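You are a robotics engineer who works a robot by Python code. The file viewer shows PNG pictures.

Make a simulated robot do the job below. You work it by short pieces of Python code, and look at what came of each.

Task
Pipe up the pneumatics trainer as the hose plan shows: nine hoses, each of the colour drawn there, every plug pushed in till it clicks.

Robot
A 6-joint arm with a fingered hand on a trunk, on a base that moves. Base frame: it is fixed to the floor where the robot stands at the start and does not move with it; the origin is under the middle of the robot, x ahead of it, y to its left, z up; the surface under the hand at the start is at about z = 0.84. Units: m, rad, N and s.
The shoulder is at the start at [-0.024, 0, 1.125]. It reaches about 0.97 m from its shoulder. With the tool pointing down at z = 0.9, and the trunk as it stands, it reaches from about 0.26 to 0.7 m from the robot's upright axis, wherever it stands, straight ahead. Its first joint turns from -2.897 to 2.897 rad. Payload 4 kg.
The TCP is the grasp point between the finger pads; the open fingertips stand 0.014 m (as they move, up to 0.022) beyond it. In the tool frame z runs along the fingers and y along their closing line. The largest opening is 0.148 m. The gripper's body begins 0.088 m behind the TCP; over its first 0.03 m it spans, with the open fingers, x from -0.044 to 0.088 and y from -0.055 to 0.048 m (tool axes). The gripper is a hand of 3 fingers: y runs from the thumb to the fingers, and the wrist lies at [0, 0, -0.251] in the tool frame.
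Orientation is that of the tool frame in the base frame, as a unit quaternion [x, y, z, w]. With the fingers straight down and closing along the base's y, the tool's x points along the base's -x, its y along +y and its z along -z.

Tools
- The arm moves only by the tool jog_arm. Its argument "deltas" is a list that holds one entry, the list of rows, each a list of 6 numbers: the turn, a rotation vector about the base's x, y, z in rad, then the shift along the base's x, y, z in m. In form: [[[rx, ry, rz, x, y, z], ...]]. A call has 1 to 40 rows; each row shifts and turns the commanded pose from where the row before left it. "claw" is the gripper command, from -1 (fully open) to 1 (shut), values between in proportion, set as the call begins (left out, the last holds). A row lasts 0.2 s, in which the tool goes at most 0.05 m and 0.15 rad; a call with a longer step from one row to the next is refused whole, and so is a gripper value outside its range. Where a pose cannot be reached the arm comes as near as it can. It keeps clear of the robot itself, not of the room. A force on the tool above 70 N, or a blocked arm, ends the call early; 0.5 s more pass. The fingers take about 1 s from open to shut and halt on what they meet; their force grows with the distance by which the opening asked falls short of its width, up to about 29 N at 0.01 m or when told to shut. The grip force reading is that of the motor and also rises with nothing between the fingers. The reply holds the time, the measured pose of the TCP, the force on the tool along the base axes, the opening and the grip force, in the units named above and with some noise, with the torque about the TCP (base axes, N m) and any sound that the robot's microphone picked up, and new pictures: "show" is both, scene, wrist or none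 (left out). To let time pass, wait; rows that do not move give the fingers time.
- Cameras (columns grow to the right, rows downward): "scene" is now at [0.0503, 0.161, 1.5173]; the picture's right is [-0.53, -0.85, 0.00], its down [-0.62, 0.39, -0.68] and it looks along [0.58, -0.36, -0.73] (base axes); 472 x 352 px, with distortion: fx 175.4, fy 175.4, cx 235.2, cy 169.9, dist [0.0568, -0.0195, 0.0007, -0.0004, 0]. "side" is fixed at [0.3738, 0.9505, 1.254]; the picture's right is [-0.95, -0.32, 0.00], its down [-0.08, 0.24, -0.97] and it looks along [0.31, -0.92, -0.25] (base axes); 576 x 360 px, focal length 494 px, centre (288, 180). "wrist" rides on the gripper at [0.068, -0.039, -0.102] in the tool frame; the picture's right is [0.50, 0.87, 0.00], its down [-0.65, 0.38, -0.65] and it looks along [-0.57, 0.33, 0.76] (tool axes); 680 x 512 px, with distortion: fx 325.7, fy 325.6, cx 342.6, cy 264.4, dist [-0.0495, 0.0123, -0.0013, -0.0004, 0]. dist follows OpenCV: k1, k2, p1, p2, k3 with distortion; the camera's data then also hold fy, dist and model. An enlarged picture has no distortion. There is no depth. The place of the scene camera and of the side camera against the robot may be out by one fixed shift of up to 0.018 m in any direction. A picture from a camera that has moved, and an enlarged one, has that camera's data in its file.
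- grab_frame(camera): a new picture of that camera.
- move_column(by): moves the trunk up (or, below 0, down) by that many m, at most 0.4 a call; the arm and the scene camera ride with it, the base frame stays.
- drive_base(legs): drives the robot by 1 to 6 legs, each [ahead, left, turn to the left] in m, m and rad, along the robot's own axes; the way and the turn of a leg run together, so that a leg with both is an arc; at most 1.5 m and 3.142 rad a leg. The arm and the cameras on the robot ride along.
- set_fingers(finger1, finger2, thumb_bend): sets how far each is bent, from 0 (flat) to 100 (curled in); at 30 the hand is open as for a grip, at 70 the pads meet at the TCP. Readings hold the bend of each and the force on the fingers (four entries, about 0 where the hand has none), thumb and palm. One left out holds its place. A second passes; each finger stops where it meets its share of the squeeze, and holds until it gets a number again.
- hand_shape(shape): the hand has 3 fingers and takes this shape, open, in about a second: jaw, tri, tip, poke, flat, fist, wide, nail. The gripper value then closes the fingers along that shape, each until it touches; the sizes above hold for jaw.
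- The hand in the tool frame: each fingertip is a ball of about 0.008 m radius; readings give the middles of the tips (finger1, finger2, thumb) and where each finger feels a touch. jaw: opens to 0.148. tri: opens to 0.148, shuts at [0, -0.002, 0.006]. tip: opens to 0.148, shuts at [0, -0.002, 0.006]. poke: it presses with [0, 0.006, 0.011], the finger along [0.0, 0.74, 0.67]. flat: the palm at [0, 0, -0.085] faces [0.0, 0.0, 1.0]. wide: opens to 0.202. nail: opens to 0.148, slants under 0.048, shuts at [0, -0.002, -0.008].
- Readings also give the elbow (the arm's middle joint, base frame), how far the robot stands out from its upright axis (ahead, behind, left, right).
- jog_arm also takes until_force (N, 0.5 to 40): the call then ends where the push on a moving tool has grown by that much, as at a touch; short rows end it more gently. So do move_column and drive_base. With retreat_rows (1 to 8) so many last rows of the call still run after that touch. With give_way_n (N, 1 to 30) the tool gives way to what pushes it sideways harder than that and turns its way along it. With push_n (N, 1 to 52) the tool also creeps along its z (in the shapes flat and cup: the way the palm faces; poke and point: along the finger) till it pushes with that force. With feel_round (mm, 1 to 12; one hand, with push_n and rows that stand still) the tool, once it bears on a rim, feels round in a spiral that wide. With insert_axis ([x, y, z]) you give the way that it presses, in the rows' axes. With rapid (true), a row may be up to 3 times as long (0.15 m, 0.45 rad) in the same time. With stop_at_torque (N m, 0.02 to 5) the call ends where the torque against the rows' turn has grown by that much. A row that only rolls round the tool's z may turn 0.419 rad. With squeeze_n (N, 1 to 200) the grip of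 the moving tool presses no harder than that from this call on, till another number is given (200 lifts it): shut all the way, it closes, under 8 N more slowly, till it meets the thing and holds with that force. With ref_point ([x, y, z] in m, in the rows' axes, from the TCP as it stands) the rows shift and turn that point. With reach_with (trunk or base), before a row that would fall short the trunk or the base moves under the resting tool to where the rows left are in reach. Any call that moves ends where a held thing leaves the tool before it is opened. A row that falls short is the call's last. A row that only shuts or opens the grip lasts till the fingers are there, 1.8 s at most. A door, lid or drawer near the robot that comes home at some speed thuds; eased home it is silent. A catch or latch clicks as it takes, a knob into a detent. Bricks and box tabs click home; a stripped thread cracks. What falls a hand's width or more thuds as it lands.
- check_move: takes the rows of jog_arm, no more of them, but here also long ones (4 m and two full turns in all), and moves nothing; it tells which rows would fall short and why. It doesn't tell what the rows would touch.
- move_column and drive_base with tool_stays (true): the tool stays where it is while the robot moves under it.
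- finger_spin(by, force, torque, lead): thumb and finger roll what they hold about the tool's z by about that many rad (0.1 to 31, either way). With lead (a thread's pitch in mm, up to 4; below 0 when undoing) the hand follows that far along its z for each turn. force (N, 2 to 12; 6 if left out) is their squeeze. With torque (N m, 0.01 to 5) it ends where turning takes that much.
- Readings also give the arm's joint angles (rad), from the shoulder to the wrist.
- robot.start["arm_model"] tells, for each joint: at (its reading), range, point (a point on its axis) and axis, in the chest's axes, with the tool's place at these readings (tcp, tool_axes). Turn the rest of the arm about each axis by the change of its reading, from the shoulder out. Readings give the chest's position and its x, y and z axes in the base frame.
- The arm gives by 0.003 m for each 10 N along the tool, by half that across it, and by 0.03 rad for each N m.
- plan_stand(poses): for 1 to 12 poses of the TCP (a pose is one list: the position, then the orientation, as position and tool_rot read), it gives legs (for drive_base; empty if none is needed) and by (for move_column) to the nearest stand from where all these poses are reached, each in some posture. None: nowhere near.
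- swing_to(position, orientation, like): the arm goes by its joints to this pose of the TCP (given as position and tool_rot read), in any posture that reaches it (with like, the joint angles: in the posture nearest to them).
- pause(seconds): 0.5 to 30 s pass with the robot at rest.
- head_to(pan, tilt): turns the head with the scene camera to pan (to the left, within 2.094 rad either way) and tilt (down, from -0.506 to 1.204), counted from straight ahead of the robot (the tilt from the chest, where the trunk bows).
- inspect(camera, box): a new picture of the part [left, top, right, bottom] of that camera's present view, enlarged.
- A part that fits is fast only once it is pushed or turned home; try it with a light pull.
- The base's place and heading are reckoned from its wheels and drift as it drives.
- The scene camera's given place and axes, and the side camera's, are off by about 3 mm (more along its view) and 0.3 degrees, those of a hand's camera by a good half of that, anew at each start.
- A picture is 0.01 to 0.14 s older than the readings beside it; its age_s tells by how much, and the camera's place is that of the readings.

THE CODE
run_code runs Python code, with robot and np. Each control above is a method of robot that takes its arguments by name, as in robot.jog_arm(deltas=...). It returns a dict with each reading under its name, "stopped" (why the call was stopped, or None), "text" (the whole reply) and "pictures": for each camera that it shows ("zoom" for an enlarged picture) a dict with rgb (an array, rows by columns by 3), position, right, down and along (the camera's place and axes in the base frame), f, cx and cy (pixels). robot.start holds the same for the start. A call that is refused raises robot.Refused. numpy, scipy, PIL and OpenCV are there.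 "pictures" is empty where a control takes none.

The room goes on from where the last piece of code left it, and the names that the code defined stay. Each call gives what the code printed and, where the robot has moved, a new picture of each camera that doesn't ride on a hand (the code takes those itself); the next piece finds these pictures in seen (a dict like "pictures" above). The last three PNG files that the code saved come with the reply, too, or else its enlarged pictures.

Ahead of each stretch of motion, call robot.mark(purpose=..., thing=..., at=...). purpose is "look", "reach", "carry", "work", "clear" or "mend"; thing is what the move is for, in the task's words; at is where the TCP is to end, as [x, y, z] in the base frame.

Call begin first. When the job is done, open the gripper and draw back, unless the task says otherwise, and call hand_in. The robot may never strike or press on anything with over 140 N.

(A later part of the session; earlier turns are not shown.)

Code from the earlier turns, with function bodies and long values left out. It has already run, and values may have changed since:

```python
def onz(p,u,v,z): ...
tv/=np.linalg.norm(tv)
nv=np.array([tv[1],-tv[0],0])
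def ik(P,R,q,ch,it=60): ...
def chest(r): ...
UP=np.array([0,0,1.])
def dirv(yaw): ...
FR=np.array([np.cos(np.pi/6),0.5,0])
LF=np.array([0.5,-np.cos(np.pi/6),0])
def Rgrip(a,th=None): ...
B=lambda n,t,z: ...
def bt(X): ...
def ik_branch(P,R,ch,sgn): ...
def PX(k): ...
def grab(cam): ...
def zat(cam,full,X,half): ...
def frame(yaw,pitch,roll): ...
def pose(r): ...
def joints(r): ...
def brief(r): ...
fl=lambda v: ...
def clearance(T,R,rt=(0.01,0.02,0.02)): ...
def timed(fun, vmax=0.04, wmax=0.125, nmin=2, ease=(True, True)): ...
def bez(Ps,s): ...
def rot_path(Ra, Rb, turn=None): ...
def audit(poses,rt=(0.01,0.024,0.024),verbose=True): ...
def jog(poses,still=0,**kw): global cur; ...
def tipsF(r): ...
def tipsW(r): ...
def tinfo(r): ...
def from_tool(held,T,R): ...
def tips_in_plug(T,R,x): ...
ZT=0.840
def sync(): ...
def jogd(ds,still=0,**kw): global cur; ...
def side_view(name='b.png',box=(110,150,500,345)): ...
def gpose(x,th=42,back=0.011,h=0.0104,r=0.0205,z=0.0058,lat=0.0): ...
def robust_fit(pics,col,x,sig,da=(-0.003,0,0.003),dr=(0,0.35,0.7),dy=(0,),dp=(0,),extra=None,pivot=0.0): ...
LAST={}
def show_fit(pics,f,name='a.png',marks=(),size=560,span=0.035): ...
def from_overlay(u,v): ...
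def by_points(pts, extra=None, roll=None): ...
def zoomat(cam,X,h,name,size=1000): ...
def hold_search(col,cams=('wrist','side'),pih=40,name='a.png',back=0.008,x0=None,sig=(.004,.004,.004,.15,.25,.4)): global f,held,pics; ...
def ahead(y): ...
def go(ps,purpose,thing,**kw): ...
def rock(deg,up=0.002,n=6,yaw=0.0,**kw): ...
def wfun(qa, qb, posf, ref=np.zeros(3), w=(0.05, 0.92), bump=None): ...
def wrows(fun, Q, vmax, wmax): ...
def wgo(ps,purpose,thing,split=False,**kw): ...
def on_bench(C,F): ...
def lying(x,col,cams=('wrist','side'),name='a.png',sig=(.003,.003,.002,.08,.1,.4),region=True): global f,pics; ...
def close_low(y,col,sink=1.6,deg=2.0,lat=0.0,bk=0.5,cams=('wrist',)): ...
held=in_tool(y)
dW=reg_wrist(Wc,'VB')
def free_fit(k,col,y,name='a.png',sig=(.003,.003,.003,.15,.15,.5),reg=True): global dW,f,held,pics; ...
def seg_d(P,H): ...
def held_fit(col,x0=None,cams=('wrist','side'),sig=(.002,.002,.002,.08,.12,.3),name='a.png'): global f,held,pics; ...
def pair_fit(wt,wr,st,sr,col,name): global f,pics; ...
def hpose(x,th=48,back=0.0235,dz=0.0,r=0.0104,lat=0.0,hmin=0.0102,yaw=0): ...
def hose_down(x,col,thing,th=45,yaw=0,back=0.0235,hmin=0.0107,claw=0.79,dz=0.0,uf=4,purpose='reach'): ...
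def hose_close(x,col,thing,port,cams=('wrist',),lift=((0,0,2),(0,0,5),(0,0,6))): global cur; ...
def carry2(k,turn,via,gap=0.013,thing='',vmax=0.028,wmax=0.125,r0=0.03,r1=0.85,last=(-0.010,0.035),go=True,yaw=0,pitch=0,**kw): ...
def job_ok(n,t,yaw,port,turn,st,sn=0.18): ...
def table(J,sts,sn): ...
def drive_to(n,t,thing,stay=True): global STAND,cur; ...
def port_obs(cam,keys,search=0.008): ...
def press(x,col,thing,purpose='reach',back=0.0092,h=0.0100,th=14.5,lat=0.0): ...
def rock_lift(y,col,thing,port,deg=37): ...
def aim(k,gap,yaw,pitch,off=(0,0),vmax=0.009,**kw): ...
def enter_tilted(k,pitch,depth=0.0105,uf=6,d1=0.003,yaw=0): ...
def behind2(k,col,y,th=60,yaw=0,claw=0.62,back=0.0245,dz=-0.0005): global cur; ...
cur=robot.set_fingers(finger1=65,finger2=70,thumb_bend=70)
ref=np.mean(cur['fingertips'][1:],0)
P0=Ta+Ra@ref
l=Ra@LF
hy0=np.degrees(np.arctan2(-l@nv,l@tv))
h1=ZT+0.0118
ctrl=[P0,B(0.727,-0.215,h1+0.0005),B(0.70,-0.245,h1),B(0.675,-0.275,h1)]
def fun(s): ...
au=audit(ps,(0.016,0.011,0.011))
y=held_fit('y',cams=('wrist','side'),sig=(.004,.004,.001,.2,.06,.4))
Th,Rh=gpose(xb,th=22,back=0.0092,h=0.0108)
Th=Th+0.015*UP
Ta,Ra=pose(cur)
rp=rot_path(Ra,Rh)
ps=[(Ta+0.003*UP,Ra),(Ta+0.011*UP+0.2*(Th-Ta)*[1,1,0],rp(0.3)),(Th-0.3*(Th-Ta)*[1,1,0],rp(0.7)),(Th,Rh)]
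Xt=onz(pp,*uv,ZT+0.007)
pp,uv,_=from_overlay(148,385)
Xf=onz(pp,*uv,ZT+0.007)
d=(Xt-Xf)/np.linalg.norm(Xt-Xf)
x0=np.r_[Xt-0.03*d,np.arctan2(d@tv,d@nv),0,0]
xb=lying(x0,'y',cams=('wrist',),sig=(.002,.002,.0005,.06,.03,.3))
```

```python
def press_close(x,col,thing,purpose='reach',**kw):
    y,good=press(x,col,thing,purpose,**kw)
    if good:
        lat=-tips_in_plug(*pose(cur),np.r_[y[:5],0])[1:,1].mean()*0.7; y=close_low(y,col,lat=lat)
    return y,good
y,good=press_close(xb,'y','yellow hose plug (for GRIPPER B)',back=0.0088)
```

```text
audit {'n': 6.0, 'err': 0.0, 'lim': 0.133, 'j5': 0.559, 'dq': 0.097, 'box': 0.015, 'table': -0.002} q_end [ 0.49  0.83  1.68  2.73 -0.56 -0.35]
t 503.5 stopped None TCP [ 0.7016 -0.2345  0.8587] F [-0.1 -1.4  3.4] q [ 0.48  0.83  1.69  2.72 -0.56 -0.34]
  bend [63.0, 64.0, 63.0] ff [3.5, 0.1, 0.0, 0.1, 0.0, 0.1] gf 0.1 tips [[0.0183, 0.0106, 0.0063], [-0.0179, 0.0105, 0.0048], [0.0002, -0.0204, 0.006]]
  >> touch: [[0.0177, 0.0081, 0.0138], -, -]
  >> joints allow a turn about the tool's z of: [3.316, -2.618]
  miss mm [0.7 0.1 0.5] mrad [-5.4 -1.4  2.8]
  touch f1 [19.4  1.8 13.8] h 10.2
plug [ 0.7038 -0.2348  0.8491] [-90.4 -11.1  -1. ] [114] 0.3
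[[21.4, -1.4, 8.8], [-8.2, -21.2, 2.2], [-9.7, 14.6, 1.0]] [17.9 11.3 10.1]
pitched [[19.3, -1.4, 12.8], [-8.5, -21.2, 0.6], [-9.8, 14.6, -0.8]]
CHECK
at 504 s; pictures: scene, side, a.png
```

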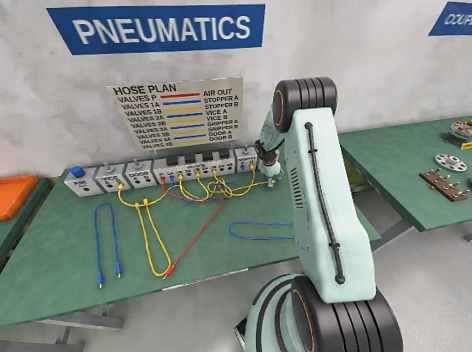

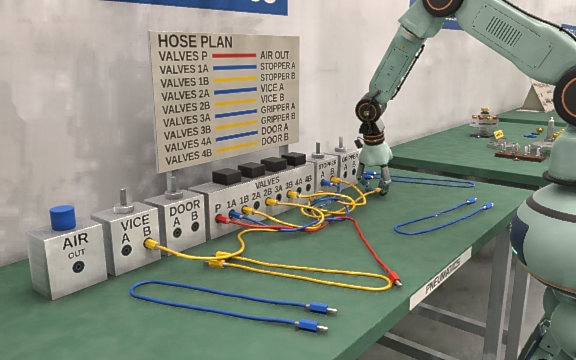

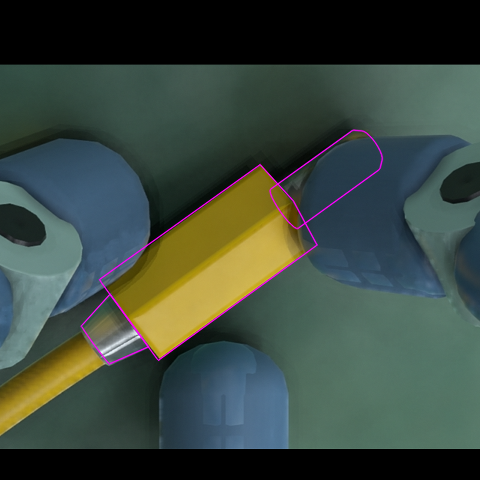

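```python
y=close_low(y,'y',lat=2.4,sink=2.3,deg=2.8,bk=0.7)
```

```text
t 508.2 stopped None TCP [ 0.7043 -0.2339  0.8568] F [0.5 0.6 3.1] q [ 0.46  0.84  1.68  2.64 -0.57 -0.25]
  bend [65.0, 66.0, 65.0] ff [3.3, 2.8, 0.0, 0.0, 5.1, 0.1] gf 3.2 tips [[0.0148, 0.0091, 0.0052], [-0.014, 0.009, 0.0057], [0.0002, -0.0147, 0.004]]
  >> mean force: [-0.03, 0.05, 4.1]
  >> touch: [[0.0111, 0.0072, 0.0112], [-0.0111, 0.0039, 0.0057], [-0.0034, -0.0116, 0.0092]]
  >> joints allow a turn about the tool's z of: [3.142, -2.793]
  miss mm [ 0.7 -0.8  0.2] mrad [ 4.7 -1.6  1.1]
  touch f1 [13.2 -0.7 11.2] h 10.1
  touch f2 [-7.7 -8.9  5.7] h 9.1
  touch th [-8.7  8.3  9.2] h 5.4
plug [ 0.7037 -0.2313  0.8505] [-85.3 -14.    2.8] [94] 0.21
[[21.0, -0.4, 8.6], [-3.2, -14.0, 0.8], [-2.4, 13.6, 2.5]] [19.2 11.4 13.1]
tips in the pitched plug [[18.3, -0.4, 13.5], [-3.3, -14.0, 0.0], [-3.0, 13.6, 1.9]]
at 508 s; pictures: scene, side, a.png
```

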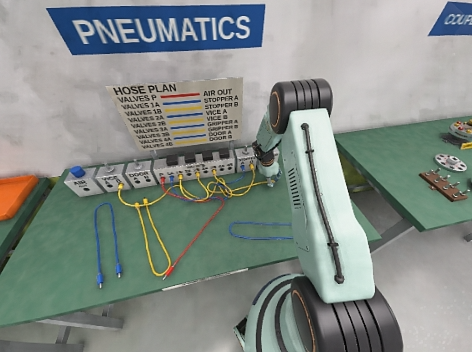

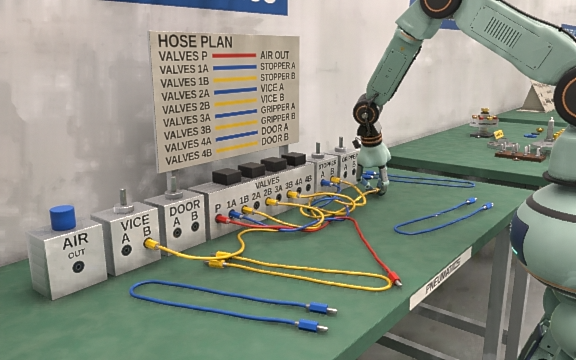

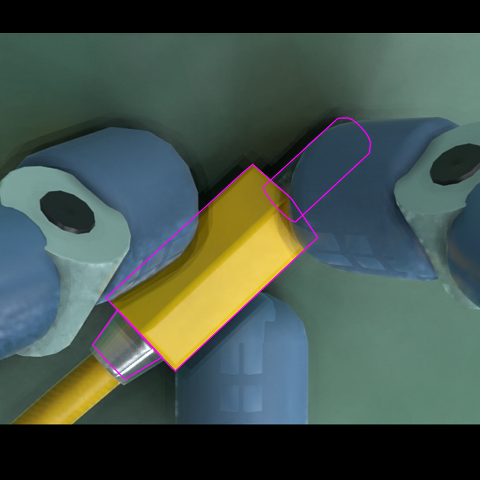

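```python
def repress(y,col,thing,back=0.0095,th=15.0,h=0.0099,fw=0.002):
    x=y.copy(); x[:3]+=fw*dirv(x[3]); Tg,Rg=gpose(x,th=th,back=back,h=h); Ta,Ra=pose(cur); rp=rot_path(Ra,Rg); print('shift',bt(Tg-Ta)*1e3)
    go([(Ta+0.0008*UP,Ra),(Ta+0.6*(Tg-Ta)+0.0005*UP,rp(0.6)),(Tg,Rg)],'mend',thing,claw=0.66); tinfo(cur)
    x[4]=-0.21; x[2]=ZT+0.0098; y=lying(x,col,cams=('wrist',),sig=(.002,.002,.0005,.05,.03,.2)); F=frame(y[3],y[4],0); print('pitched',np.array([F.T@(t-y[:3])*1e3 for t in tipsW(cur)]).round(1).tolist()); return y
y=repress(y,'y','yellow hose plug (for GRIPPER B)')
```

```text
shift [-0.8026  1.9123 -0.8814]
t 510.1 stopped None TCP [ 0.7031 -0.2327  0.8568] F [-0.4 -1.2  5.3] q [ 0.48  0.83  1.69  2.7  -0.55 -0.34]
  bend [63.0, 64.0, 63.0] ff [1.9, 1.9, 0.0, 0.0, 2.4, 0.0] gf 0.0 tips [[0.0182, 0.0107, 0.005], [-0.0164, 0.0104, 0.0061], [0.0001, -0.0186, 0.0044]]
  >> touch: [[0.0168, 0.0088, 0.0152], [-0.0178, 0.0065, 0.0155], [-0.005, -0.02, 0.0138]]
  >> joints allow a turn about the tool's z of: [3.316, -2.618]
  miss mm [-0.7 -0.5 -1.4] mrad [-0.6 -2.3 -2. ]
  touch f1 [18.9  0.8 15.2] h 8.6
  touch f2 [-12.2 -14.5  15.5] h 0.2
  touch th [-14.3  14.8  13.8] h 1.3
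plug [ 0.7023 -0.2306  0.849 ] [-84.3  -8.4  -2.3] [119] 0.18
[[24.2, -0.7, 10.0], [-4.8, -17.2, 1.1], [-4.9, 16.2, 2.7]] [19.  10.1 11.7]
pitched [[22.5, -0.7, 13.4], [-5.0, -17.2, 0.4], [-5.2, 16.2, 2.0]]
at 511 s; pictures: scene, side, a.png
```

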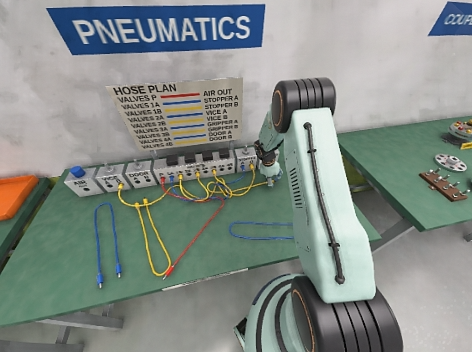

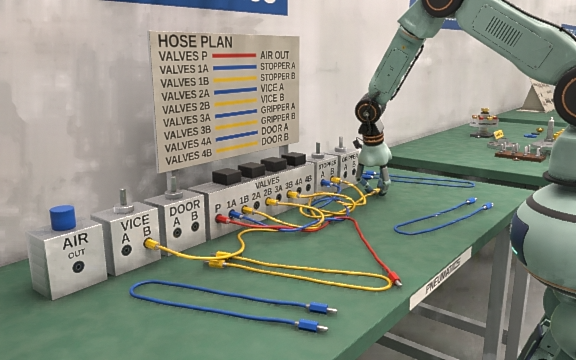

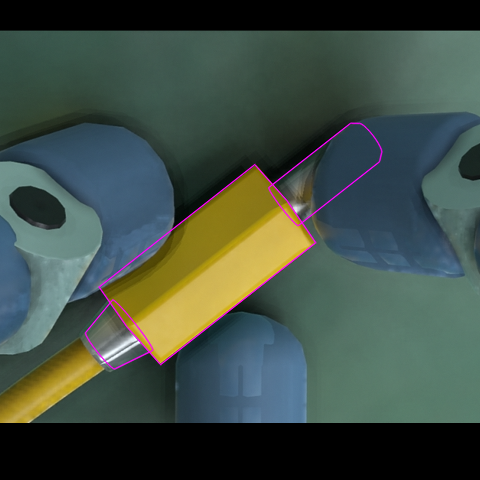

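```python
def hop_press(y,col,thing,back=0.0095,th=14.2,h=0.0100):
    x=y.copy(); Tg,Rg=gpose(x,th=th,back=back,h=h); Ta,Ra=pose(cur); rp=rot_path(Ra,Rg); print('shift',bt(Tg-Ta)*1e3)
    go([(Ta+0.005*UP,Ra),(Tg+0.005*UP,Rg),(Tg+0.002*UP,Rg),(Tg,Rg)],'mend',thing); tinfo(cur)
    x[4]=-0.21; x[2]=ZT+0.0098; y=lying(x,col,cams=('wrist',),sig=(.002,.002,.0005,.05,.03,.2)); F=frame(y[3],y[4],0); print('pitched',np.array([F.T@(t-y[:3])*1e3 for t in tipsW(cur)]).round(1).tolist()); return y
y=hop_press(y,'y','yellow hose plug (for GRIPPER B)',back=0.0102)
```

```text
shift [-0.2772  4.2447 -0.2317]
t 515.2 stopped None TCP [ 0.7018 -0.2279  0.8566] F [ 1.2 -1.4  6.5] q [ 0.47  0.83  1.69  2.72 -0.55 -0.38]
  bend [63.0, 63.0, 63.0] ff [4.1, 0.9, 0.0, 0.0, 1.4, 0.0] gf 0.1 tips [[0.018, 0.0108, 0.0064], [-0.0169, 0.0095, 0.0054], [0.0002, -0.0207, 0.0048]]
  >> touch: [[0.0154, 0.0093, 0.0124], [-0.0193, 0.0055, 0.0153], [-0.005, -0.0212, 0.0147]]
  >> joints allow a turn about the tool's z of: [3.316, -2.618]
  miss mm [-0.3  1.1 -1.5] mrad [-5.2  2.2 -1.3]
  touch f1 [18.  -0.4 12.4] h 8.8
  touch f2 [-14.  -14.4  15.3] h -2.0
  touch th [-14.9  15.9  14.7] h -1.7
plug [ 0.7033 -0.228   0.8481] [-82.3  -6.9  -2.1] [112] 0.28
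[[21.6, -1.2, 7.2], [-9.2, -16.5, 0.5], [-8.3, 18.2, 0.9]] [15.3  8.5  8.9]
pitched [[20.5, -1.2, 9.7], [-9.2, -16.5, -0.6], [-8.4, 18.2, -0.1]]
at 516 s; pictures: scene, side, a.png
```

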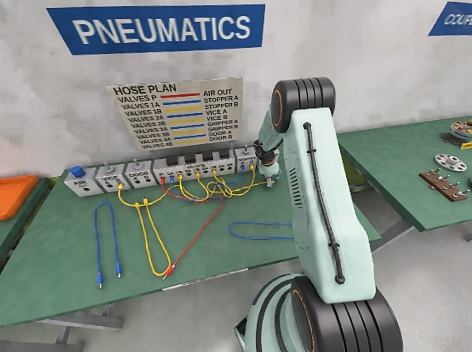

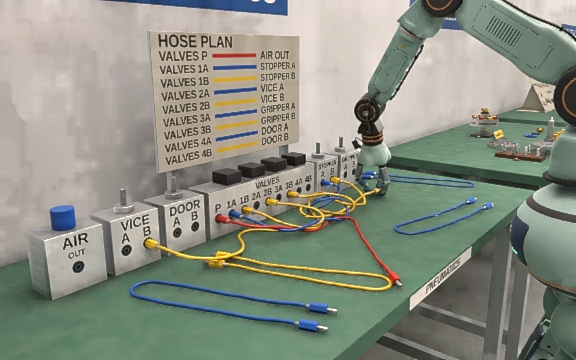

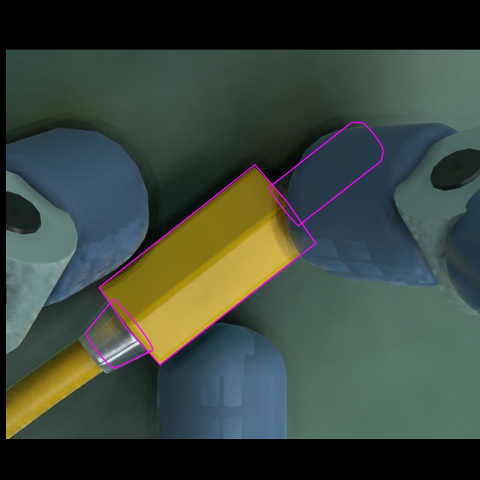

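```python
def close_pair(y,col):
    global cur
    cur=robot.set_fingers(finger2=70,thumb_bend=70); brief(cur); tinfo(cur); print(tipsF(cur).round(1).tolist())
    x=y.copy(); x[4]=-0.21; y=held_fit(col,x,cams=('wrist','side'),sig=(.002,.002,.0015,.05,.05,.2)); return y
y=close_pair(y,'y')
```

```text
t 519.5 stopped None TCP [ 0.702  -0.2274  0.8561] F [ 0.2 -0.5  5.5] q [ 0.47  0.83  1.69  2.72 -0.55 -0.38]
  bend [64.0, 65.0, 64.0] ff [2.4, 0.8, 0.0, 0.0, 3.0, 0.0] gf 3.3 tips [[0.0175, 0.0098, 0.0046], [-0.0142, 0.0089, 0.0061], [0.0003, -0.0179, 0.0057]]
  >> mean force: [0.37, -0.18, 5.26]
  >> touch: [[0.0159, 0.009, 0.0139], [-0.0124, 0.0033, 0.008], [-0.0048, -0.0179, 0.0133]]
  touch f1 [18.3  0.2 13.9] h 7.2
  touch f2 [-9.1 -9.1  8. ] h 6.1
  touch th [-13.1  13.1  13.3] h -0.0
[[20.1, 0.3, 4.6], [-7.8, -14.8, 6.1], [-8.7, 15.7, 5.7]]
plug [ 0.7038 -0.2257  0.8498] [-84.1 -12.6  -4.2] [104, 49] 0.39
tips [[20.2, -0.5, 11.2], [-4.0, -15.4, -2.8], [-4.8, 15.0, -2.8]] pitch in hand 63.0 yaw 0.3
at 520 s; pictures: scene, side, a.png
```

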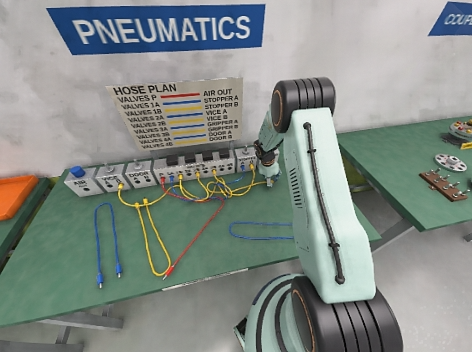

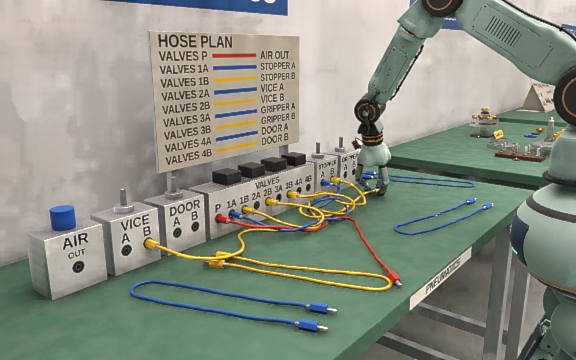

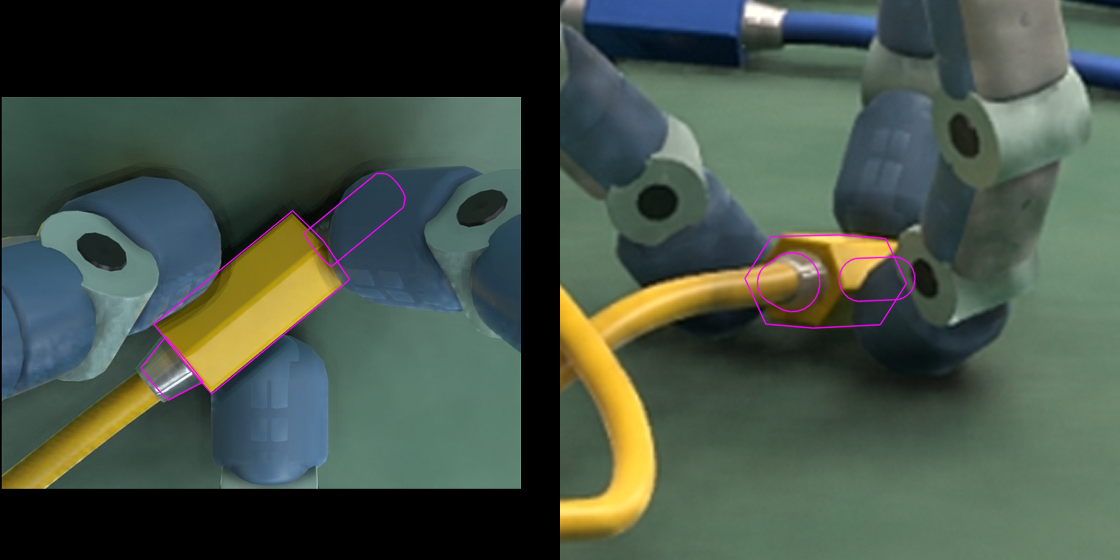

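```python
jogd([(0,0,0.5)],squeeze_n=7)
cur=robot.set_fingers(finger2=70,thumb_bend=70); brief(cur); tinfo(cur); print(tipsF(cur).round(1).tolist())
y=lying(y,'y',cams=('wrist',),sig=(.002,.002,.0005,.05,.03,.2)); F=frame(y[3],y[4],0); print('pitched',np.array([F.T@(t-y[:3])*1e3 for t in tipsW(cur)]).round(1).tolist())
```

```text
t 519.8 stopped None TCP [ 0.702  -0.2274  0.8561] F [-0.3 -0.3  5. ] q [ 0.47  0.83  1.69  2.72 -0.55 -0.38]
  bend [64.0, 65.0, 64.0] ff [2.6, 1.0, 0.0, 0.1, 2.7, 0.0] gf 3.3 tips [[0.0175, 0.0098, 0.0046], [-0.0142, 0.0089, 0.0061], [0.0003, -0.0179, 0.0057]]
  >> touch: [[0.0172, 0.0088, 0.0151], [-0.0118, 0.0032, 0.0069], [-0.0049, -0.018, 0.0135]]
  >> joints allow a turn about the tool's z of: [3.316, -2.618]
  touch f1 [19.3  1.  15.1] h 6.3
  touch f2 [-8.6 -8.7  6.9] h 7.3
  touch th [-13.2  13.1  13.5] h -0.3
  moved [0. 0. 0.]
t 520.7 stopped None TCP [ 0.7042 -0.2269  0.8581] F [1.7 1.6 7.3] q [ 0.47  0.83  1.69  2.73 -0.55 -0.38]
  bend [63.0, 65.0, 66.0] ff [0.6, 2.6, 0.0, 0.0, 8.1, 0.0] gf 5.9 tips [[0.0182, 0.0111, 0.0059], [-0.0133, 0.0089, 0.0066], [0.0, -0.016, 0.0062]]
  >> mean force: [1.2, 0.78, 6.32]
  >> touch: [[0.0166, 0.0109, 0.0151], [-0.0113, 0.0039, 0.0078], [-0.0044, -0.0159, 0.0132]]
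  touch f1 [19.8 -1.1 15.1] h 8.4
  touch f2 [-7.8 -9.   7.8] h 8.6
  touch th [-11.8  11.6  13.2] h 2.4
[[21.3, -0.5, 5.9], [-7.1, -14.4, 6.6], [-8.0, 13.9, 6.2]]
plug [ 0.7032 -0.2264  0.8502] [-86.5 -14.    1.5] [105] 0.25
[[23.5, 0.7, 8.0], [-3.3, -14.2, 0.3], [-5.4, 13.9, 0.4]] [18.1 10.4 10.5]
pitched [[20.9, 0.7, 13.4], [-3.2, -14.2, -0.5], [-5.3, 13.9, -1.0]]
at 521 s; pictures: scene, side, a.png
```

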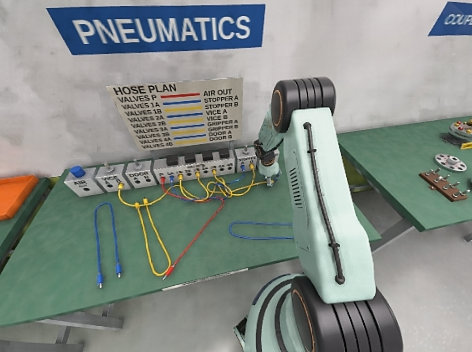

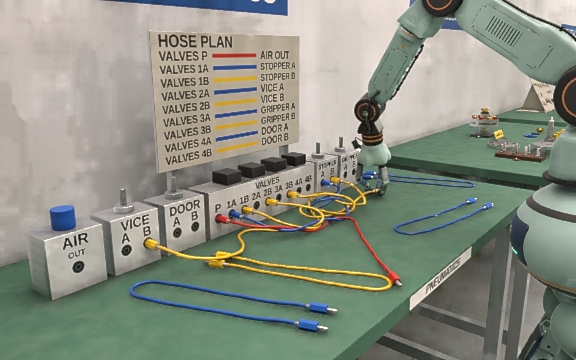

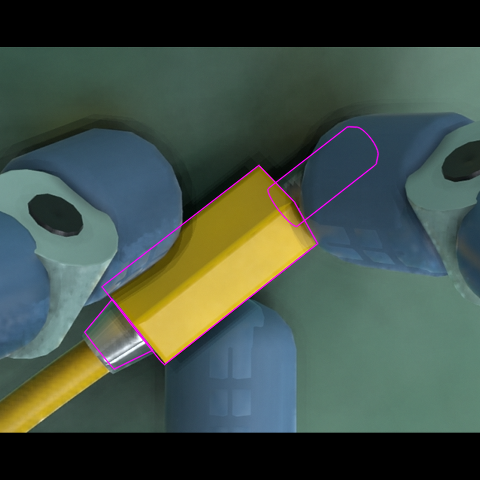

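```python
robot.mark(purpose='carry',thing='yellow hose plug to GRIPPER B',at=fl(PX('GB')-0.05*nv))
rock(37,up=0.0015,yaw=6,claw=0.9,squeeze_n=4); x0=y.copy(); x0[4]=0.0; x0[3]+=0.1; x0[2]=tipsW(cur)[1:,2].mean()+0.001
y=hold_search('y',x0=x0,cams=('wrist',),sig=(.002,.002,.002,.08,.15,.4)); ahead(y)
```

```text
audit {'n': 6.0, 'err': 0.0, 'lim': 0.349, 'j5': 0.573, 'dq': 0.228, 'box': 0.016, 'table': -0.002} q_end [ 0.21  0.96  1.75  1.81 -0.92  0.58]
t 522.5 stopped None TCP [ 0.7014 -0.2221  0.8591] F [-0.2 -0.8  0. ] q [ 0.21  0.96  1.74  1.82 -0.92  0.59]
  bend [68.0, 65.0, 67.0] ff [1.0, 4.4, 0.0, 0.1, 4.3, 0.0] gf 3.2 tips [[0.0122, 0.0072, 0.005], [-0.0135, 0.0092, 0.0066], [-0.0003, -0.0145, 0.0052]]
  >> touch: [[0.0086, 0.0061, 0.0107], [-0.0105, 0.0042, 0.0059], [-0.0017, -0.0091, 0.0062]]
  >> joints allow a turn about the tool's z of: [2.443, -3.491]
  miss mm [-1.6 -0.4 -2.8] mrad [ 0.6 -2.4 -8.8]
  touch f1 [10.5 -1.  10.7] h 20.6
  touch f2 [-7.  -8.9  5.9] h 9.9
  touch th [-6.   7.   6.2] h 10.5
[[14.2, -0.1, 5.0], [-7.1, -14.7, 6.6], [-7.5, 12.4, 5.2]] h [28.  10.3 10.9]
region [ 0.7019 -0.2258  0.8519] [-79.9   9.2  -5.6] 295
plug [ 0.7021 -0.2262  0.8516] [-78.1   8.8  -2. ] [93] 0.32
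held c [-3.5 -1.   9.2] pitch-in-hand 47.5 yaw 0.8
   f1 touch in plug [11.4 -0.1  8.3] tip [10.2  0.8 15. ]
   f2 touch in plug [-4.9 -7.8  0. ] tip [ -4.6 -13.6  -0.5]
   th touch in plug [-3.8  8.1  0.5] tip [-5.5 13.5  0.2]
room for the stem mm [np.float64(4.9), np.float64(5.1), np.float64(25.1), np.float64(39.5), np.float64(25.8), np.float64(39.7)]
at 522 s; pictures: scene, side, a.png
```

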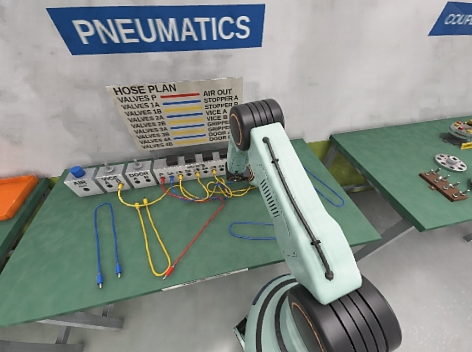

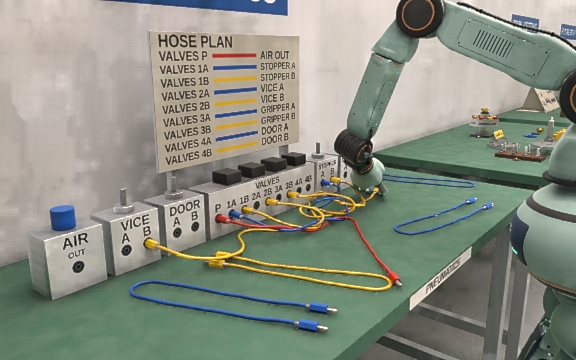

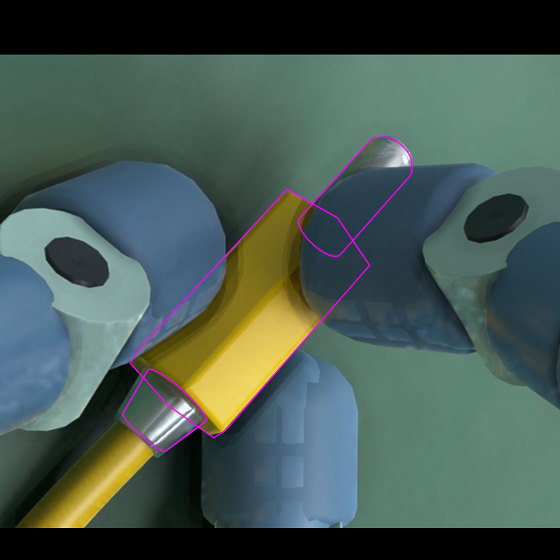

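```python
via=[(0.70,-0.245,0.868),(0.70,-0.285,0.885)]
ps=carry2('GB',78,via,go=False,vmax=0.016,wmax=0.11,gap=0.013,last=(-0.03,0.003),r0=0.12,r1=0.92)
ok=carry2('GB',78,via,thing='yellow hose plug to GRIPPER B',vmax=0.016,wmax=0.11,gap=0.013,last=(-0.03,0.003),r0=0.12,r1=0.92,squeeze_n=12)
if ok and not cur['stopped']: y=free_fit('GB','y',from_tool(held,*pose(cur)),sig=(.003,.003,.003,.2,.25,.5)); ahead(y)
```

```text
audit {'n': 16.0, 'err': 0.0, 'lim': 0.419, 'j5': 0.464, 'dq': 0.224, 'box': 0.017, 'table': 0.006} q_end [ 0.72  0.77  1.98 -0.63 -0.46  1.4 ]
   [ 0.702 -0.232  0.856] [-78.   9.]
   [ 0.704 -0.255  0.871] [-62.   7.]
   [ 0.711 -0.266  0.879] [-44.   5.]
   [ 0.722 -0.271  0.883] [-26.   3.]
   [ 0.74  -0.272  0.886] [-8.  1.]
   [ 0.763 -0.27   0.885] [-0. -0.]
audit {'n': 16.0, 'err': 0.0, 'lim': 0.419, 'j5': 0.464, 'dq': 0.224, 'box': 0.02, 'table': 0.001} q_end [ 0.72  0.77  1.98 -0.63 -0.46  1.4 ]
t 526.2 stopped None TCP [ 0.7597 -0.2706  0.8931] F [-0.4  0.6 -1.9] q [ 0.72  0.78  1.98 -0.62 -0.47  1.38]
  bend [72.0, 67.0, 67.0] ff [4.6, 11.3, 0.1, 0.1, 10.4, 0.0] gf 11.8 tips [[0.0052, 0.0032, 0.0009], [-0.011, 0.0067, 0.006], [-0.0004, -0.0102, 0.0047]]
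  >> touch: [[0.0029, 0.0006, 0.0095], [-0.01, 0.0021, 0.0118], [-0.0044, -0.0087, 0.0098]]
  >> joints allow a turn about the tool's z of: [1.571, -4.363]
  miss mm [-0.2 -1.2 -0.9] mrad [-8.2  0.2  3.6]
  touch f1 [2.8 0.9 9.5] h 47.3
  touch f2 [-7.6 -6.8 11.8] h 38.6
  touch th [-8.2  5.3  9.8] h 39.6
[[6.1, -0.2, 0.9], [-6.2, -11.3, 6.0], [-5.4, 8.6, 4.7]]
  wrist reg [0.3 0.2 0.2] [('GA', np.float64(11.06), 72), ('GB', np.float64(11.04), 72)]
   side reg [ 0.  0. -0.] 2
plug [ 0.7657 -0.2718  0.8832] [-45.5 -25.1  68.4] [17, 3] 0.24
tip vs port [-21.7 -20.8 -14.4]
tips [[-6.6, 0.3, 11.2], [2.1, -11.6, 2.1], [-11.4, 2.2, -2.8]]
room for the stem mm [np.float64(24.9), np.float64(30.3), np.float64(15.8), np.float64(19.6), np.float64(32.7), np.float64(51.5)]
at 528 s; pictures: scene, side, a.png
```

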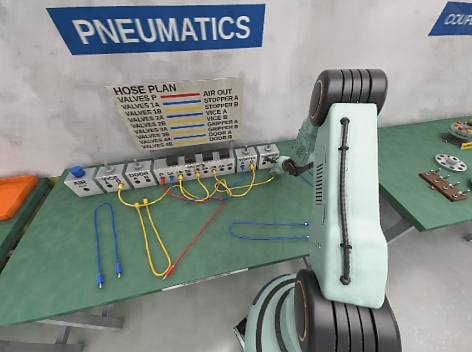

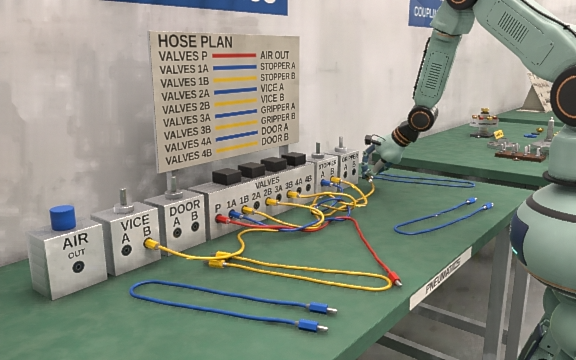

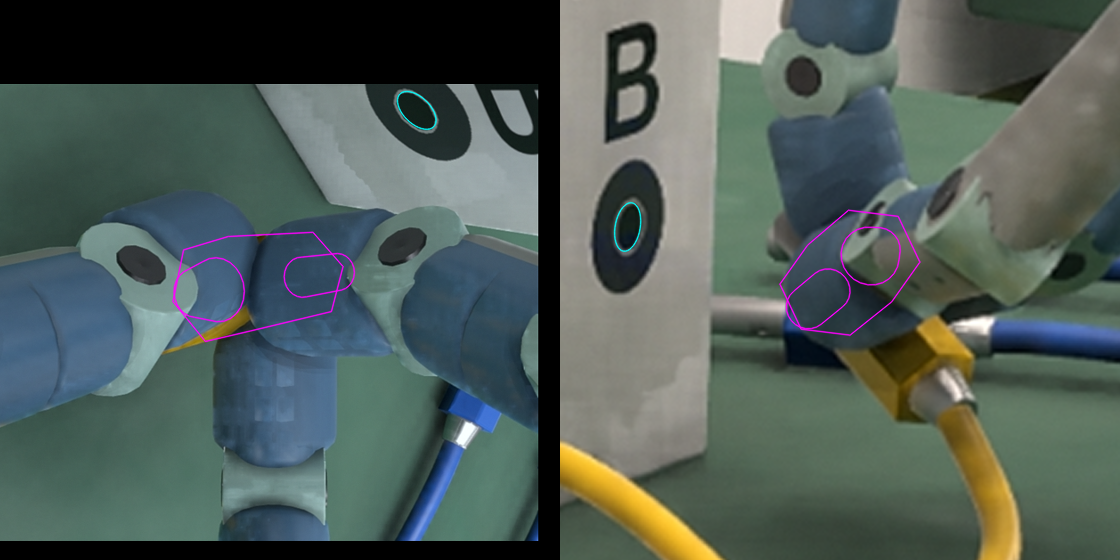

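```python
LAST['x']=np.r_[tipsW(cur)[1:].mean(0)-0.010*nv-0.010*UP,0,0.6,0]
x1=by_points([(30,778,243),(-20,950,408)],roll=0.3); print(bt(x1[:3]),np.degrees(x1[3:]))
x1[:3]-=dW; y=free_fit('GB','y',x1,sig=(.002,.002,.002,.15,.1,.5)); side_view('b.png')
```

```text
point res [-0. -0.  0. -0.]
[ 0.7461 -0.2723  0.8692] [-23.4394  19.5332  17.1887]
  wrist reg [0.3 0.2 0.2] [('GA', np.float64(11.07), 72), ('GB', np.float64(11.03), 72)]
   side reg [ 0.  0. -0.] 2
plug [ 0.7518 -0.2659  0.8727] [-38.4  11.   11.8] [6, 33] 0.27
tip vs port [-31.6 -13.7  -6.5]
tips [[17.7, 4.4, 20.6], [17.9, -7.9, 8.3], [5.8, 7.7, 12.0]]
at 534 s; pictures: a.png, b.png
```

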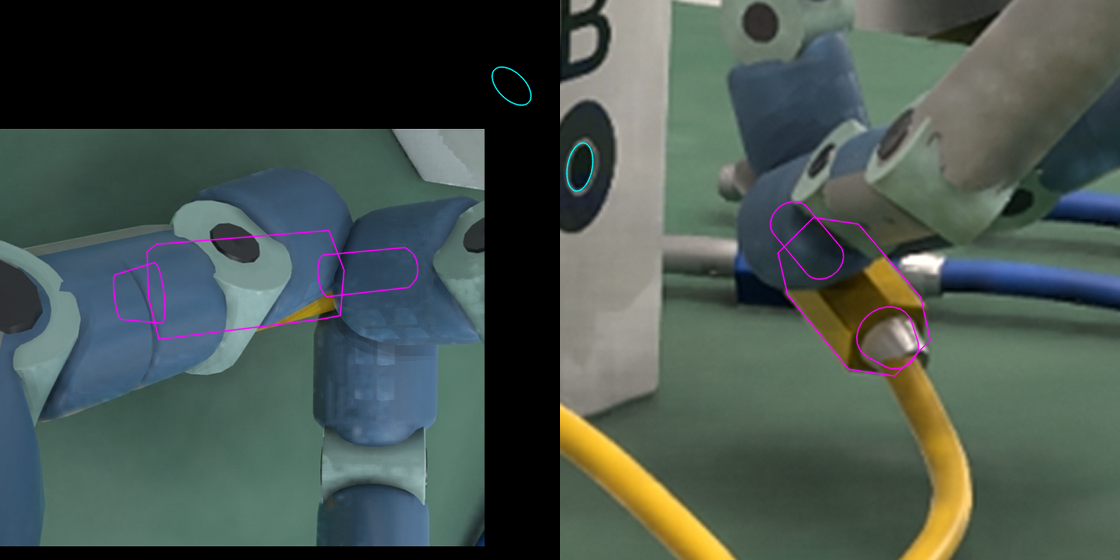

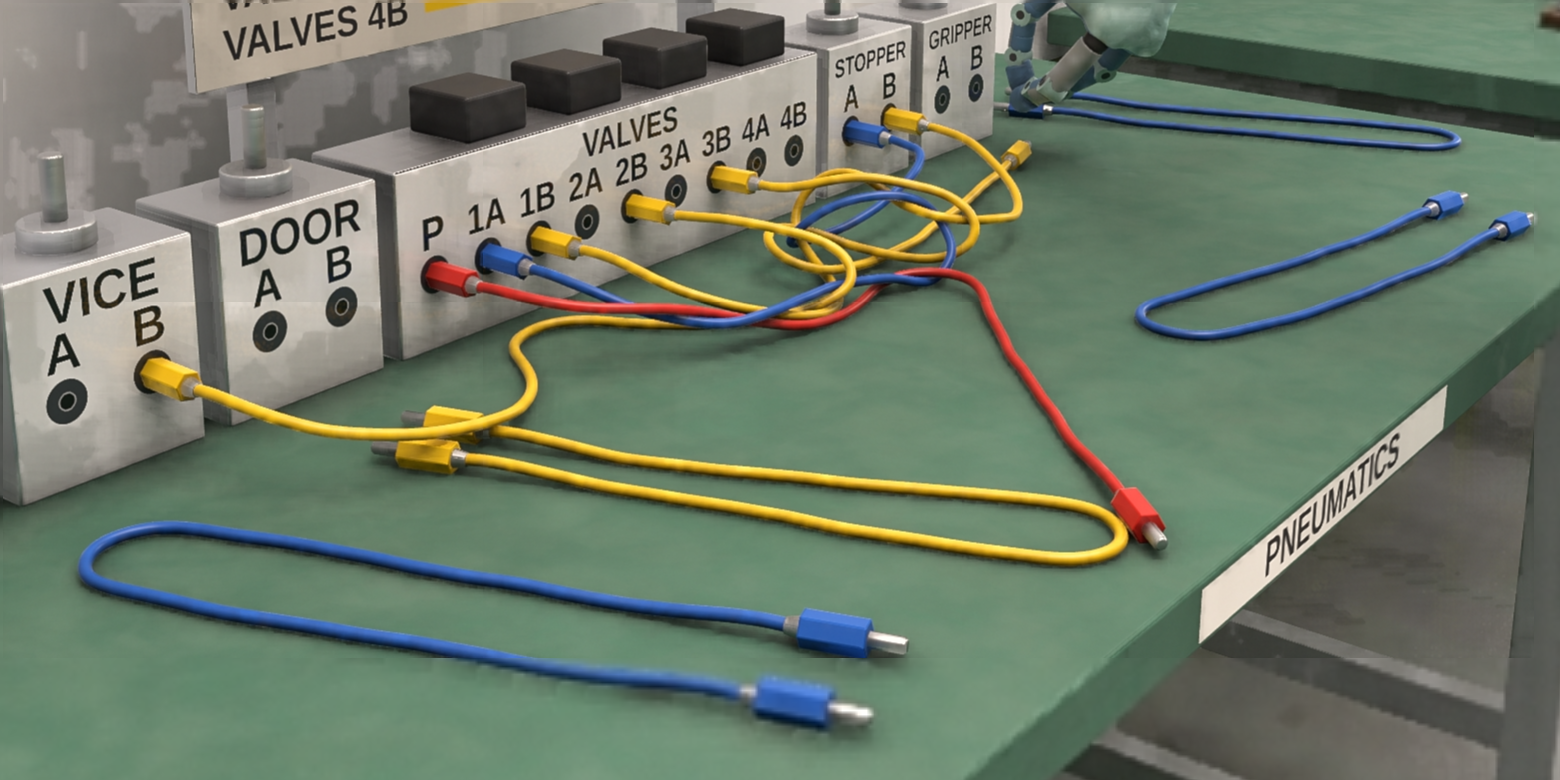

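```python
sync(); p=zoomat('side',B(0.73,-0.21,ZT+0.007),24,'b.png'); q=zoomat('scene',B(0.73,-0.21,ZT+0.007),24,'c.png')
```

```text
at 534 s; pictures: b.png, c.png
```

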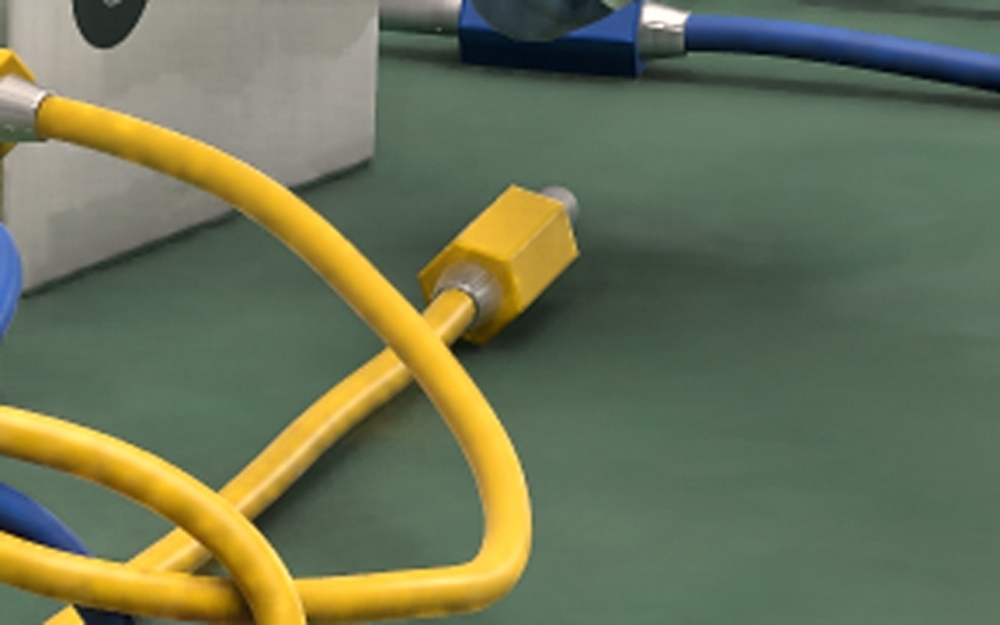

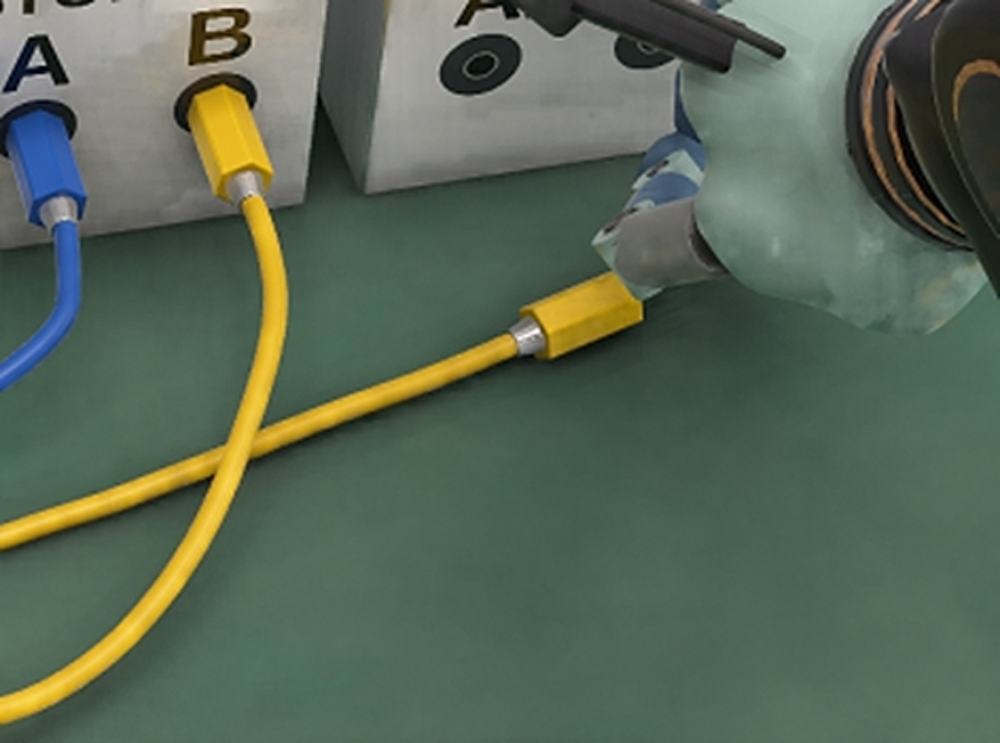

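```python
s2=q['rgb'].shape[1]/1000; Xr=onz(q,516*s2,343*s2,ZT+0.008); Xf=onz(q,628*s2,295*s2,ZT+0.008); d=(Xf-Xr)/np.linalg.norm(Xf-Xr); x0=np.r_[Xr+0.02*d,np.arctan2(d@tv,d@nv),0,0.4]
pics=[zat(c,grab(c),x0[:3],{'side':30,'scene':26}[c]) for c in ('side','scene')]
f=robust_fit(pics,'y',x0,(.003,.003,.001,.1,.04,.4),da=(-.002,0,.002),dr=(0,0.5),dp=(0,),extra=on_bench); show_fit(pics,f,'a.png',size=480); xb=f['x'].copy()
def rake_pose(C,hd,th=10,r=0.0225,h=0.0112):
    R=Rgrip(dirv(np.radians(hd)),np.radians(th)); G=C-0.75*r*np.cos(np.radians(th))*dirv(np.radians(hd)); G[2]=ZT+h; return G-R@(-0.5*r*FR+[0,0,0.006]),R
C0=xb[:3]-0.003*dirv(xb[3]); hd=np.degrees(xb[3])+90; ch=chest(cur); print(joints(cur))
for th in (8,12,16):
    T,R=rake_pose(C0,hd,th); print(th,np.round(clearance(T,R,(0.0225,)*3),3),[ik_branch(T,R,ch,sg).round(2).tolist() for sg in (-1,1)])
    T,R=rake_pose(B(0.665,-0.235,0),-10,th); print('  end',[ik_branch(T,R,ch,sg).round(2).tolist() for sg in (-1,1)])
x=np.r_[B(0.665,-0.235,ZT+0.007),np.radians(-100),0,0]
for th in (9,12,47): print(th,[ik_branch(*gpose(x,th=th,back=0.025),ch,sg).round(2).tolist() for sg in (-1,1)])
```

```text
plug [ 0.7474 -0.2346  0.8485] [-75.9   2.6  12.8] [90, 50] 0.2
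[ 0.723  0.778  1.977 -0.623 -0.468  1.377]
8 [0.006 0.   ] [[0.61, 0.86, 1.59, -2.92, -0.52, -2.77], [0.61, 0.86, 1.59, 0.22, 0.52, 0.37]]
  end [[0.62, 0.73, 1.92, -2.96, -0.3, -2.35], [0.62, 0.73, 1.92, 0.18, 0.3, 0.79]]
12 [0.01 0.  ] [[0.62, 0.84, 1.66, -2.79, -0.43, -2.91], [0.62, 0.84, 1.66, 0.35, 0.43, 0.23]]
  end [[0.63, 0.71, 1.98, -2.82, -0.19, -2.49], [0.63, 0.71, 1.98, 0.32, 0.19, 0.65]]
16 [0.014 0.   ] [[0.64, 0.82, 1.72, -2.59, -0.35, -3.12], [0.64, 0.82, 1.72, 0.55, 0.35, 0.02]]
  end [[0.63, 0.7, 2.04, -2.34, -0.09, -2.97], [0.63, 0.7, 2.04, 0.8, 0.09, 0.17]]
9 [[0.51, 0.79, 1.77, 2.9, -0.54, -0.29], [0.51, 0.79, 1.77, -0.24, 0.54, 2.85]]
12 [[0.48, 0.79, 1.77, 2.8, -0.55, -0.18], [0.48, 0.79, 1.77, -0.34, 0.55, 2.96]]
47 [[0.22, 0.97, 1.62, 2.22, -1.03, 0.51], [0.22, 0.97, 1.62, -0.93, 1.03, -2.64]]
at 534 s; pictures: a.png
```

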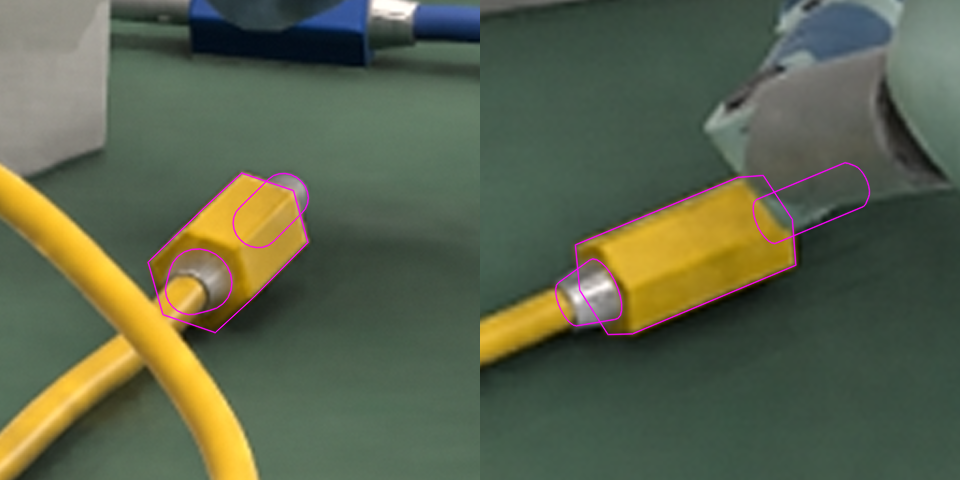

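```python
Tr,Rr_=rake_pose(C0-0.001*nv,hd-6,10); Th=Tr+0.022*UP-0.002*nv
Ta,Ra=pose(cur); ch=chest(cur); qa=ik(Ta,Ra,joints(cur),ch)[0]; qb=ik_branch(Th,Rr_,ch,1)
fun,Q=wfun(qa,qb,lambda s:bez([Ta,Ta-0.022*nv+0.004*UP,Th-0.004*nv+0.012*UP,Th],s)); ps,J5=wrows(fun,Q,0.02,0.11); ps[-1]=(Th,Rr_)
print(qa.round(2),qb.round(2),len(ps),np.round(np.min([clearance(*p_,(0.0225,)*3) for p_ in ps[1:]],0),3))
ok=wgo(ps,'mend','dropped yellow hose plug (for GRIPPER B)',claw=0.62,squeeze_n=8)
if ok: xb=lying(xb,'y',cams=('wrist',),sig=(.003,.003,.0005,.06,.03,.2))
```

```text
[ 0.73  0.78  1.98 -0.63 -0.47  1.38] [0.61 0.8  1.66 0.23 0.48 0.46] 9 [0.01  0.022]
.......######..........
t 536.3 stopped None TCP [ 0.7371 -0.2312  0.8824] F [-0.5 -0.4  0.5] q [0.61 0.79 1.66 0.24 0.49 0.45]
  bend [63.0, 63.0, 62.0] ff [0.0, 0.0, 0.1, 0.0, 0.0, 0.0] gf 0.0 tips [[0.0189, 0.0108, 0.0069], [-0.0193, 0.0109, 0.006], [0.0, -0.0218, 0.0056]]
  >> joints allow a turn about the tool's z of: [2.443, -3.491]
  miss mm [-0.   1.4  1.3] mrad [6.1 4.  0.4]
plug [ 0.7468 -0.235   0.8484] [-76.    2.4  13. ] [119] 0.39
[[-4.3, 13.0, 31.3], [11.4, -21.4, 26.4], [-26.4, -17.3, 27.2]] [39.8 34.9 35.6]
at 536 s; pictures: scene, side, a.png
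```

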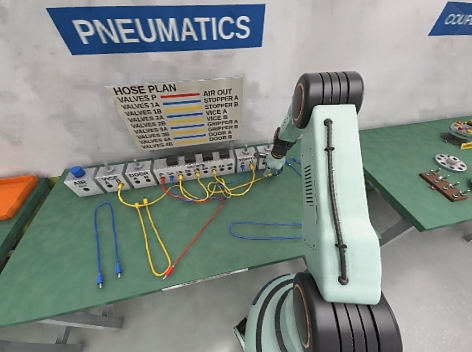

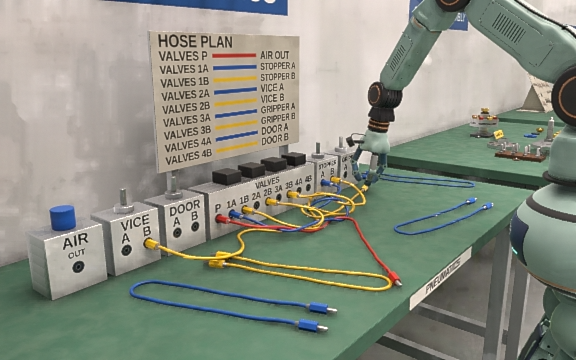

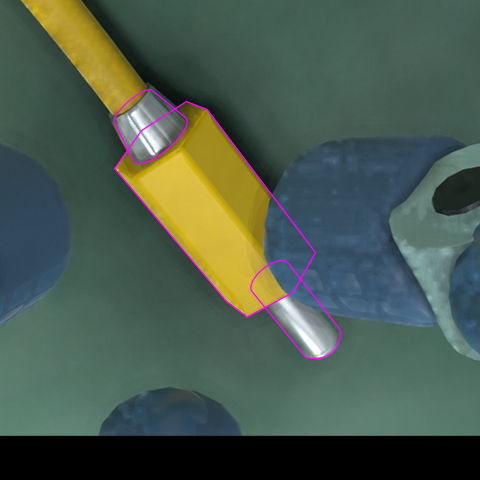

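```python
C0=xb[:3]-0.003*dirv(xb[3]); hd=np.degrees(xb[3])+90
Ta,Ra=pose(cur); T0,R0=rake_pose(C0-0.0005*nv,hd-4,10); C1=B(0.685,-0.236,0); T1,R1=rake_pose(C1,-2,10); rp=rot_path(R0,R1)
ps=[(Ta+(T0-Ta)*np.array([a,a,b]),R0) for a,b in ((0.7,0.35),(1,0.72),(1,0.97))]+[(T0+(T1-T0)*s,rp(s)) for s in (0.08,0.25,0.47,0.69,0.88,1)]
def wpose(x,th=6.5,h=0.0137,back=0.0235,r=0.0115,lat=0.0):
    # closed pair of tips on the raised hose end, front finger out on the stem
    a=dirv(x[3]); G=x[:3]-back*a+lat*np.cross(UP,a); G[2]=ZT+h; R=Rgrip(a,np.radians(th)); return G-R@(-0.5*r*FR+[0,0,0.006]),R
xg=np.r_[B(0.682,-0.238,ZT+0.007),np.radians(-92),0,0]; Th,Rh=wpose(xg); Th=Th+0.022*UP; r2=rot_path(R1,Rh); Tu=T1+0.020*UP+0.002*nv
ps+=[(T1+0.008*UP+0.002*nv,R1)]+timed(lambda s:(Tu+(Th-Tu)*s,r2(s)),vmax=0.02,wmax=0.145,ease=(False,True))
au=audit(ps,(0.0225,)*3)
if au['box']>0.003 and au['lim']>0.03: ok=go(ps,'mend','dropped yellow hose plug (for GRIPPER B)'); xb=lying(xg,'y',cams=('wrist',),sig=(.005,.005,.0005,.12,.03,.4))
```

```text
audit {'n': 22.0, 'err': 0.0, 'lim': 0.401, 'j5': 0.299, 'dq': 0.253, 'box': 0.009, 'table': 0.0} q_end [ 0.53  0.75  1.74 -0.14  0.58  2.6 ]
t 541.0 stopped None TCP [ 0.6841 -0.2214  0.8803] F [0.2 0.2 0.9] q [ 0.52  0.76  1.74 -0.15  0.58  2.61]
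  bend [62.0, 63.0, 62.0] ff [0.0, 0.1, 0.0, 0.0, 0.0, 0.1] gf 0.2 tips [[0.0189, 0.0108, 0.0069], [-0.0193, 0.0109, 0.006], [0.0, -0.0218, 0.0056]]
  >> joints allow a turn about the tool's z of: [0.349, -5.585]
  miss mm [ 1.4 -1.9 -2. ] mrad [-4.2  1.8 -1.7]
plug [ 0.6917 -0.2367  0.8477] [-95.   -0.   10.1] [167] 0.33
[[6.8, -7.6, 28.3], [-25.1, -28.4, 25.4], [-26.7, 9.5, 25.7]] [36.  33.1 33.4]
at 541 s; pictures: scene, side, a.png
```

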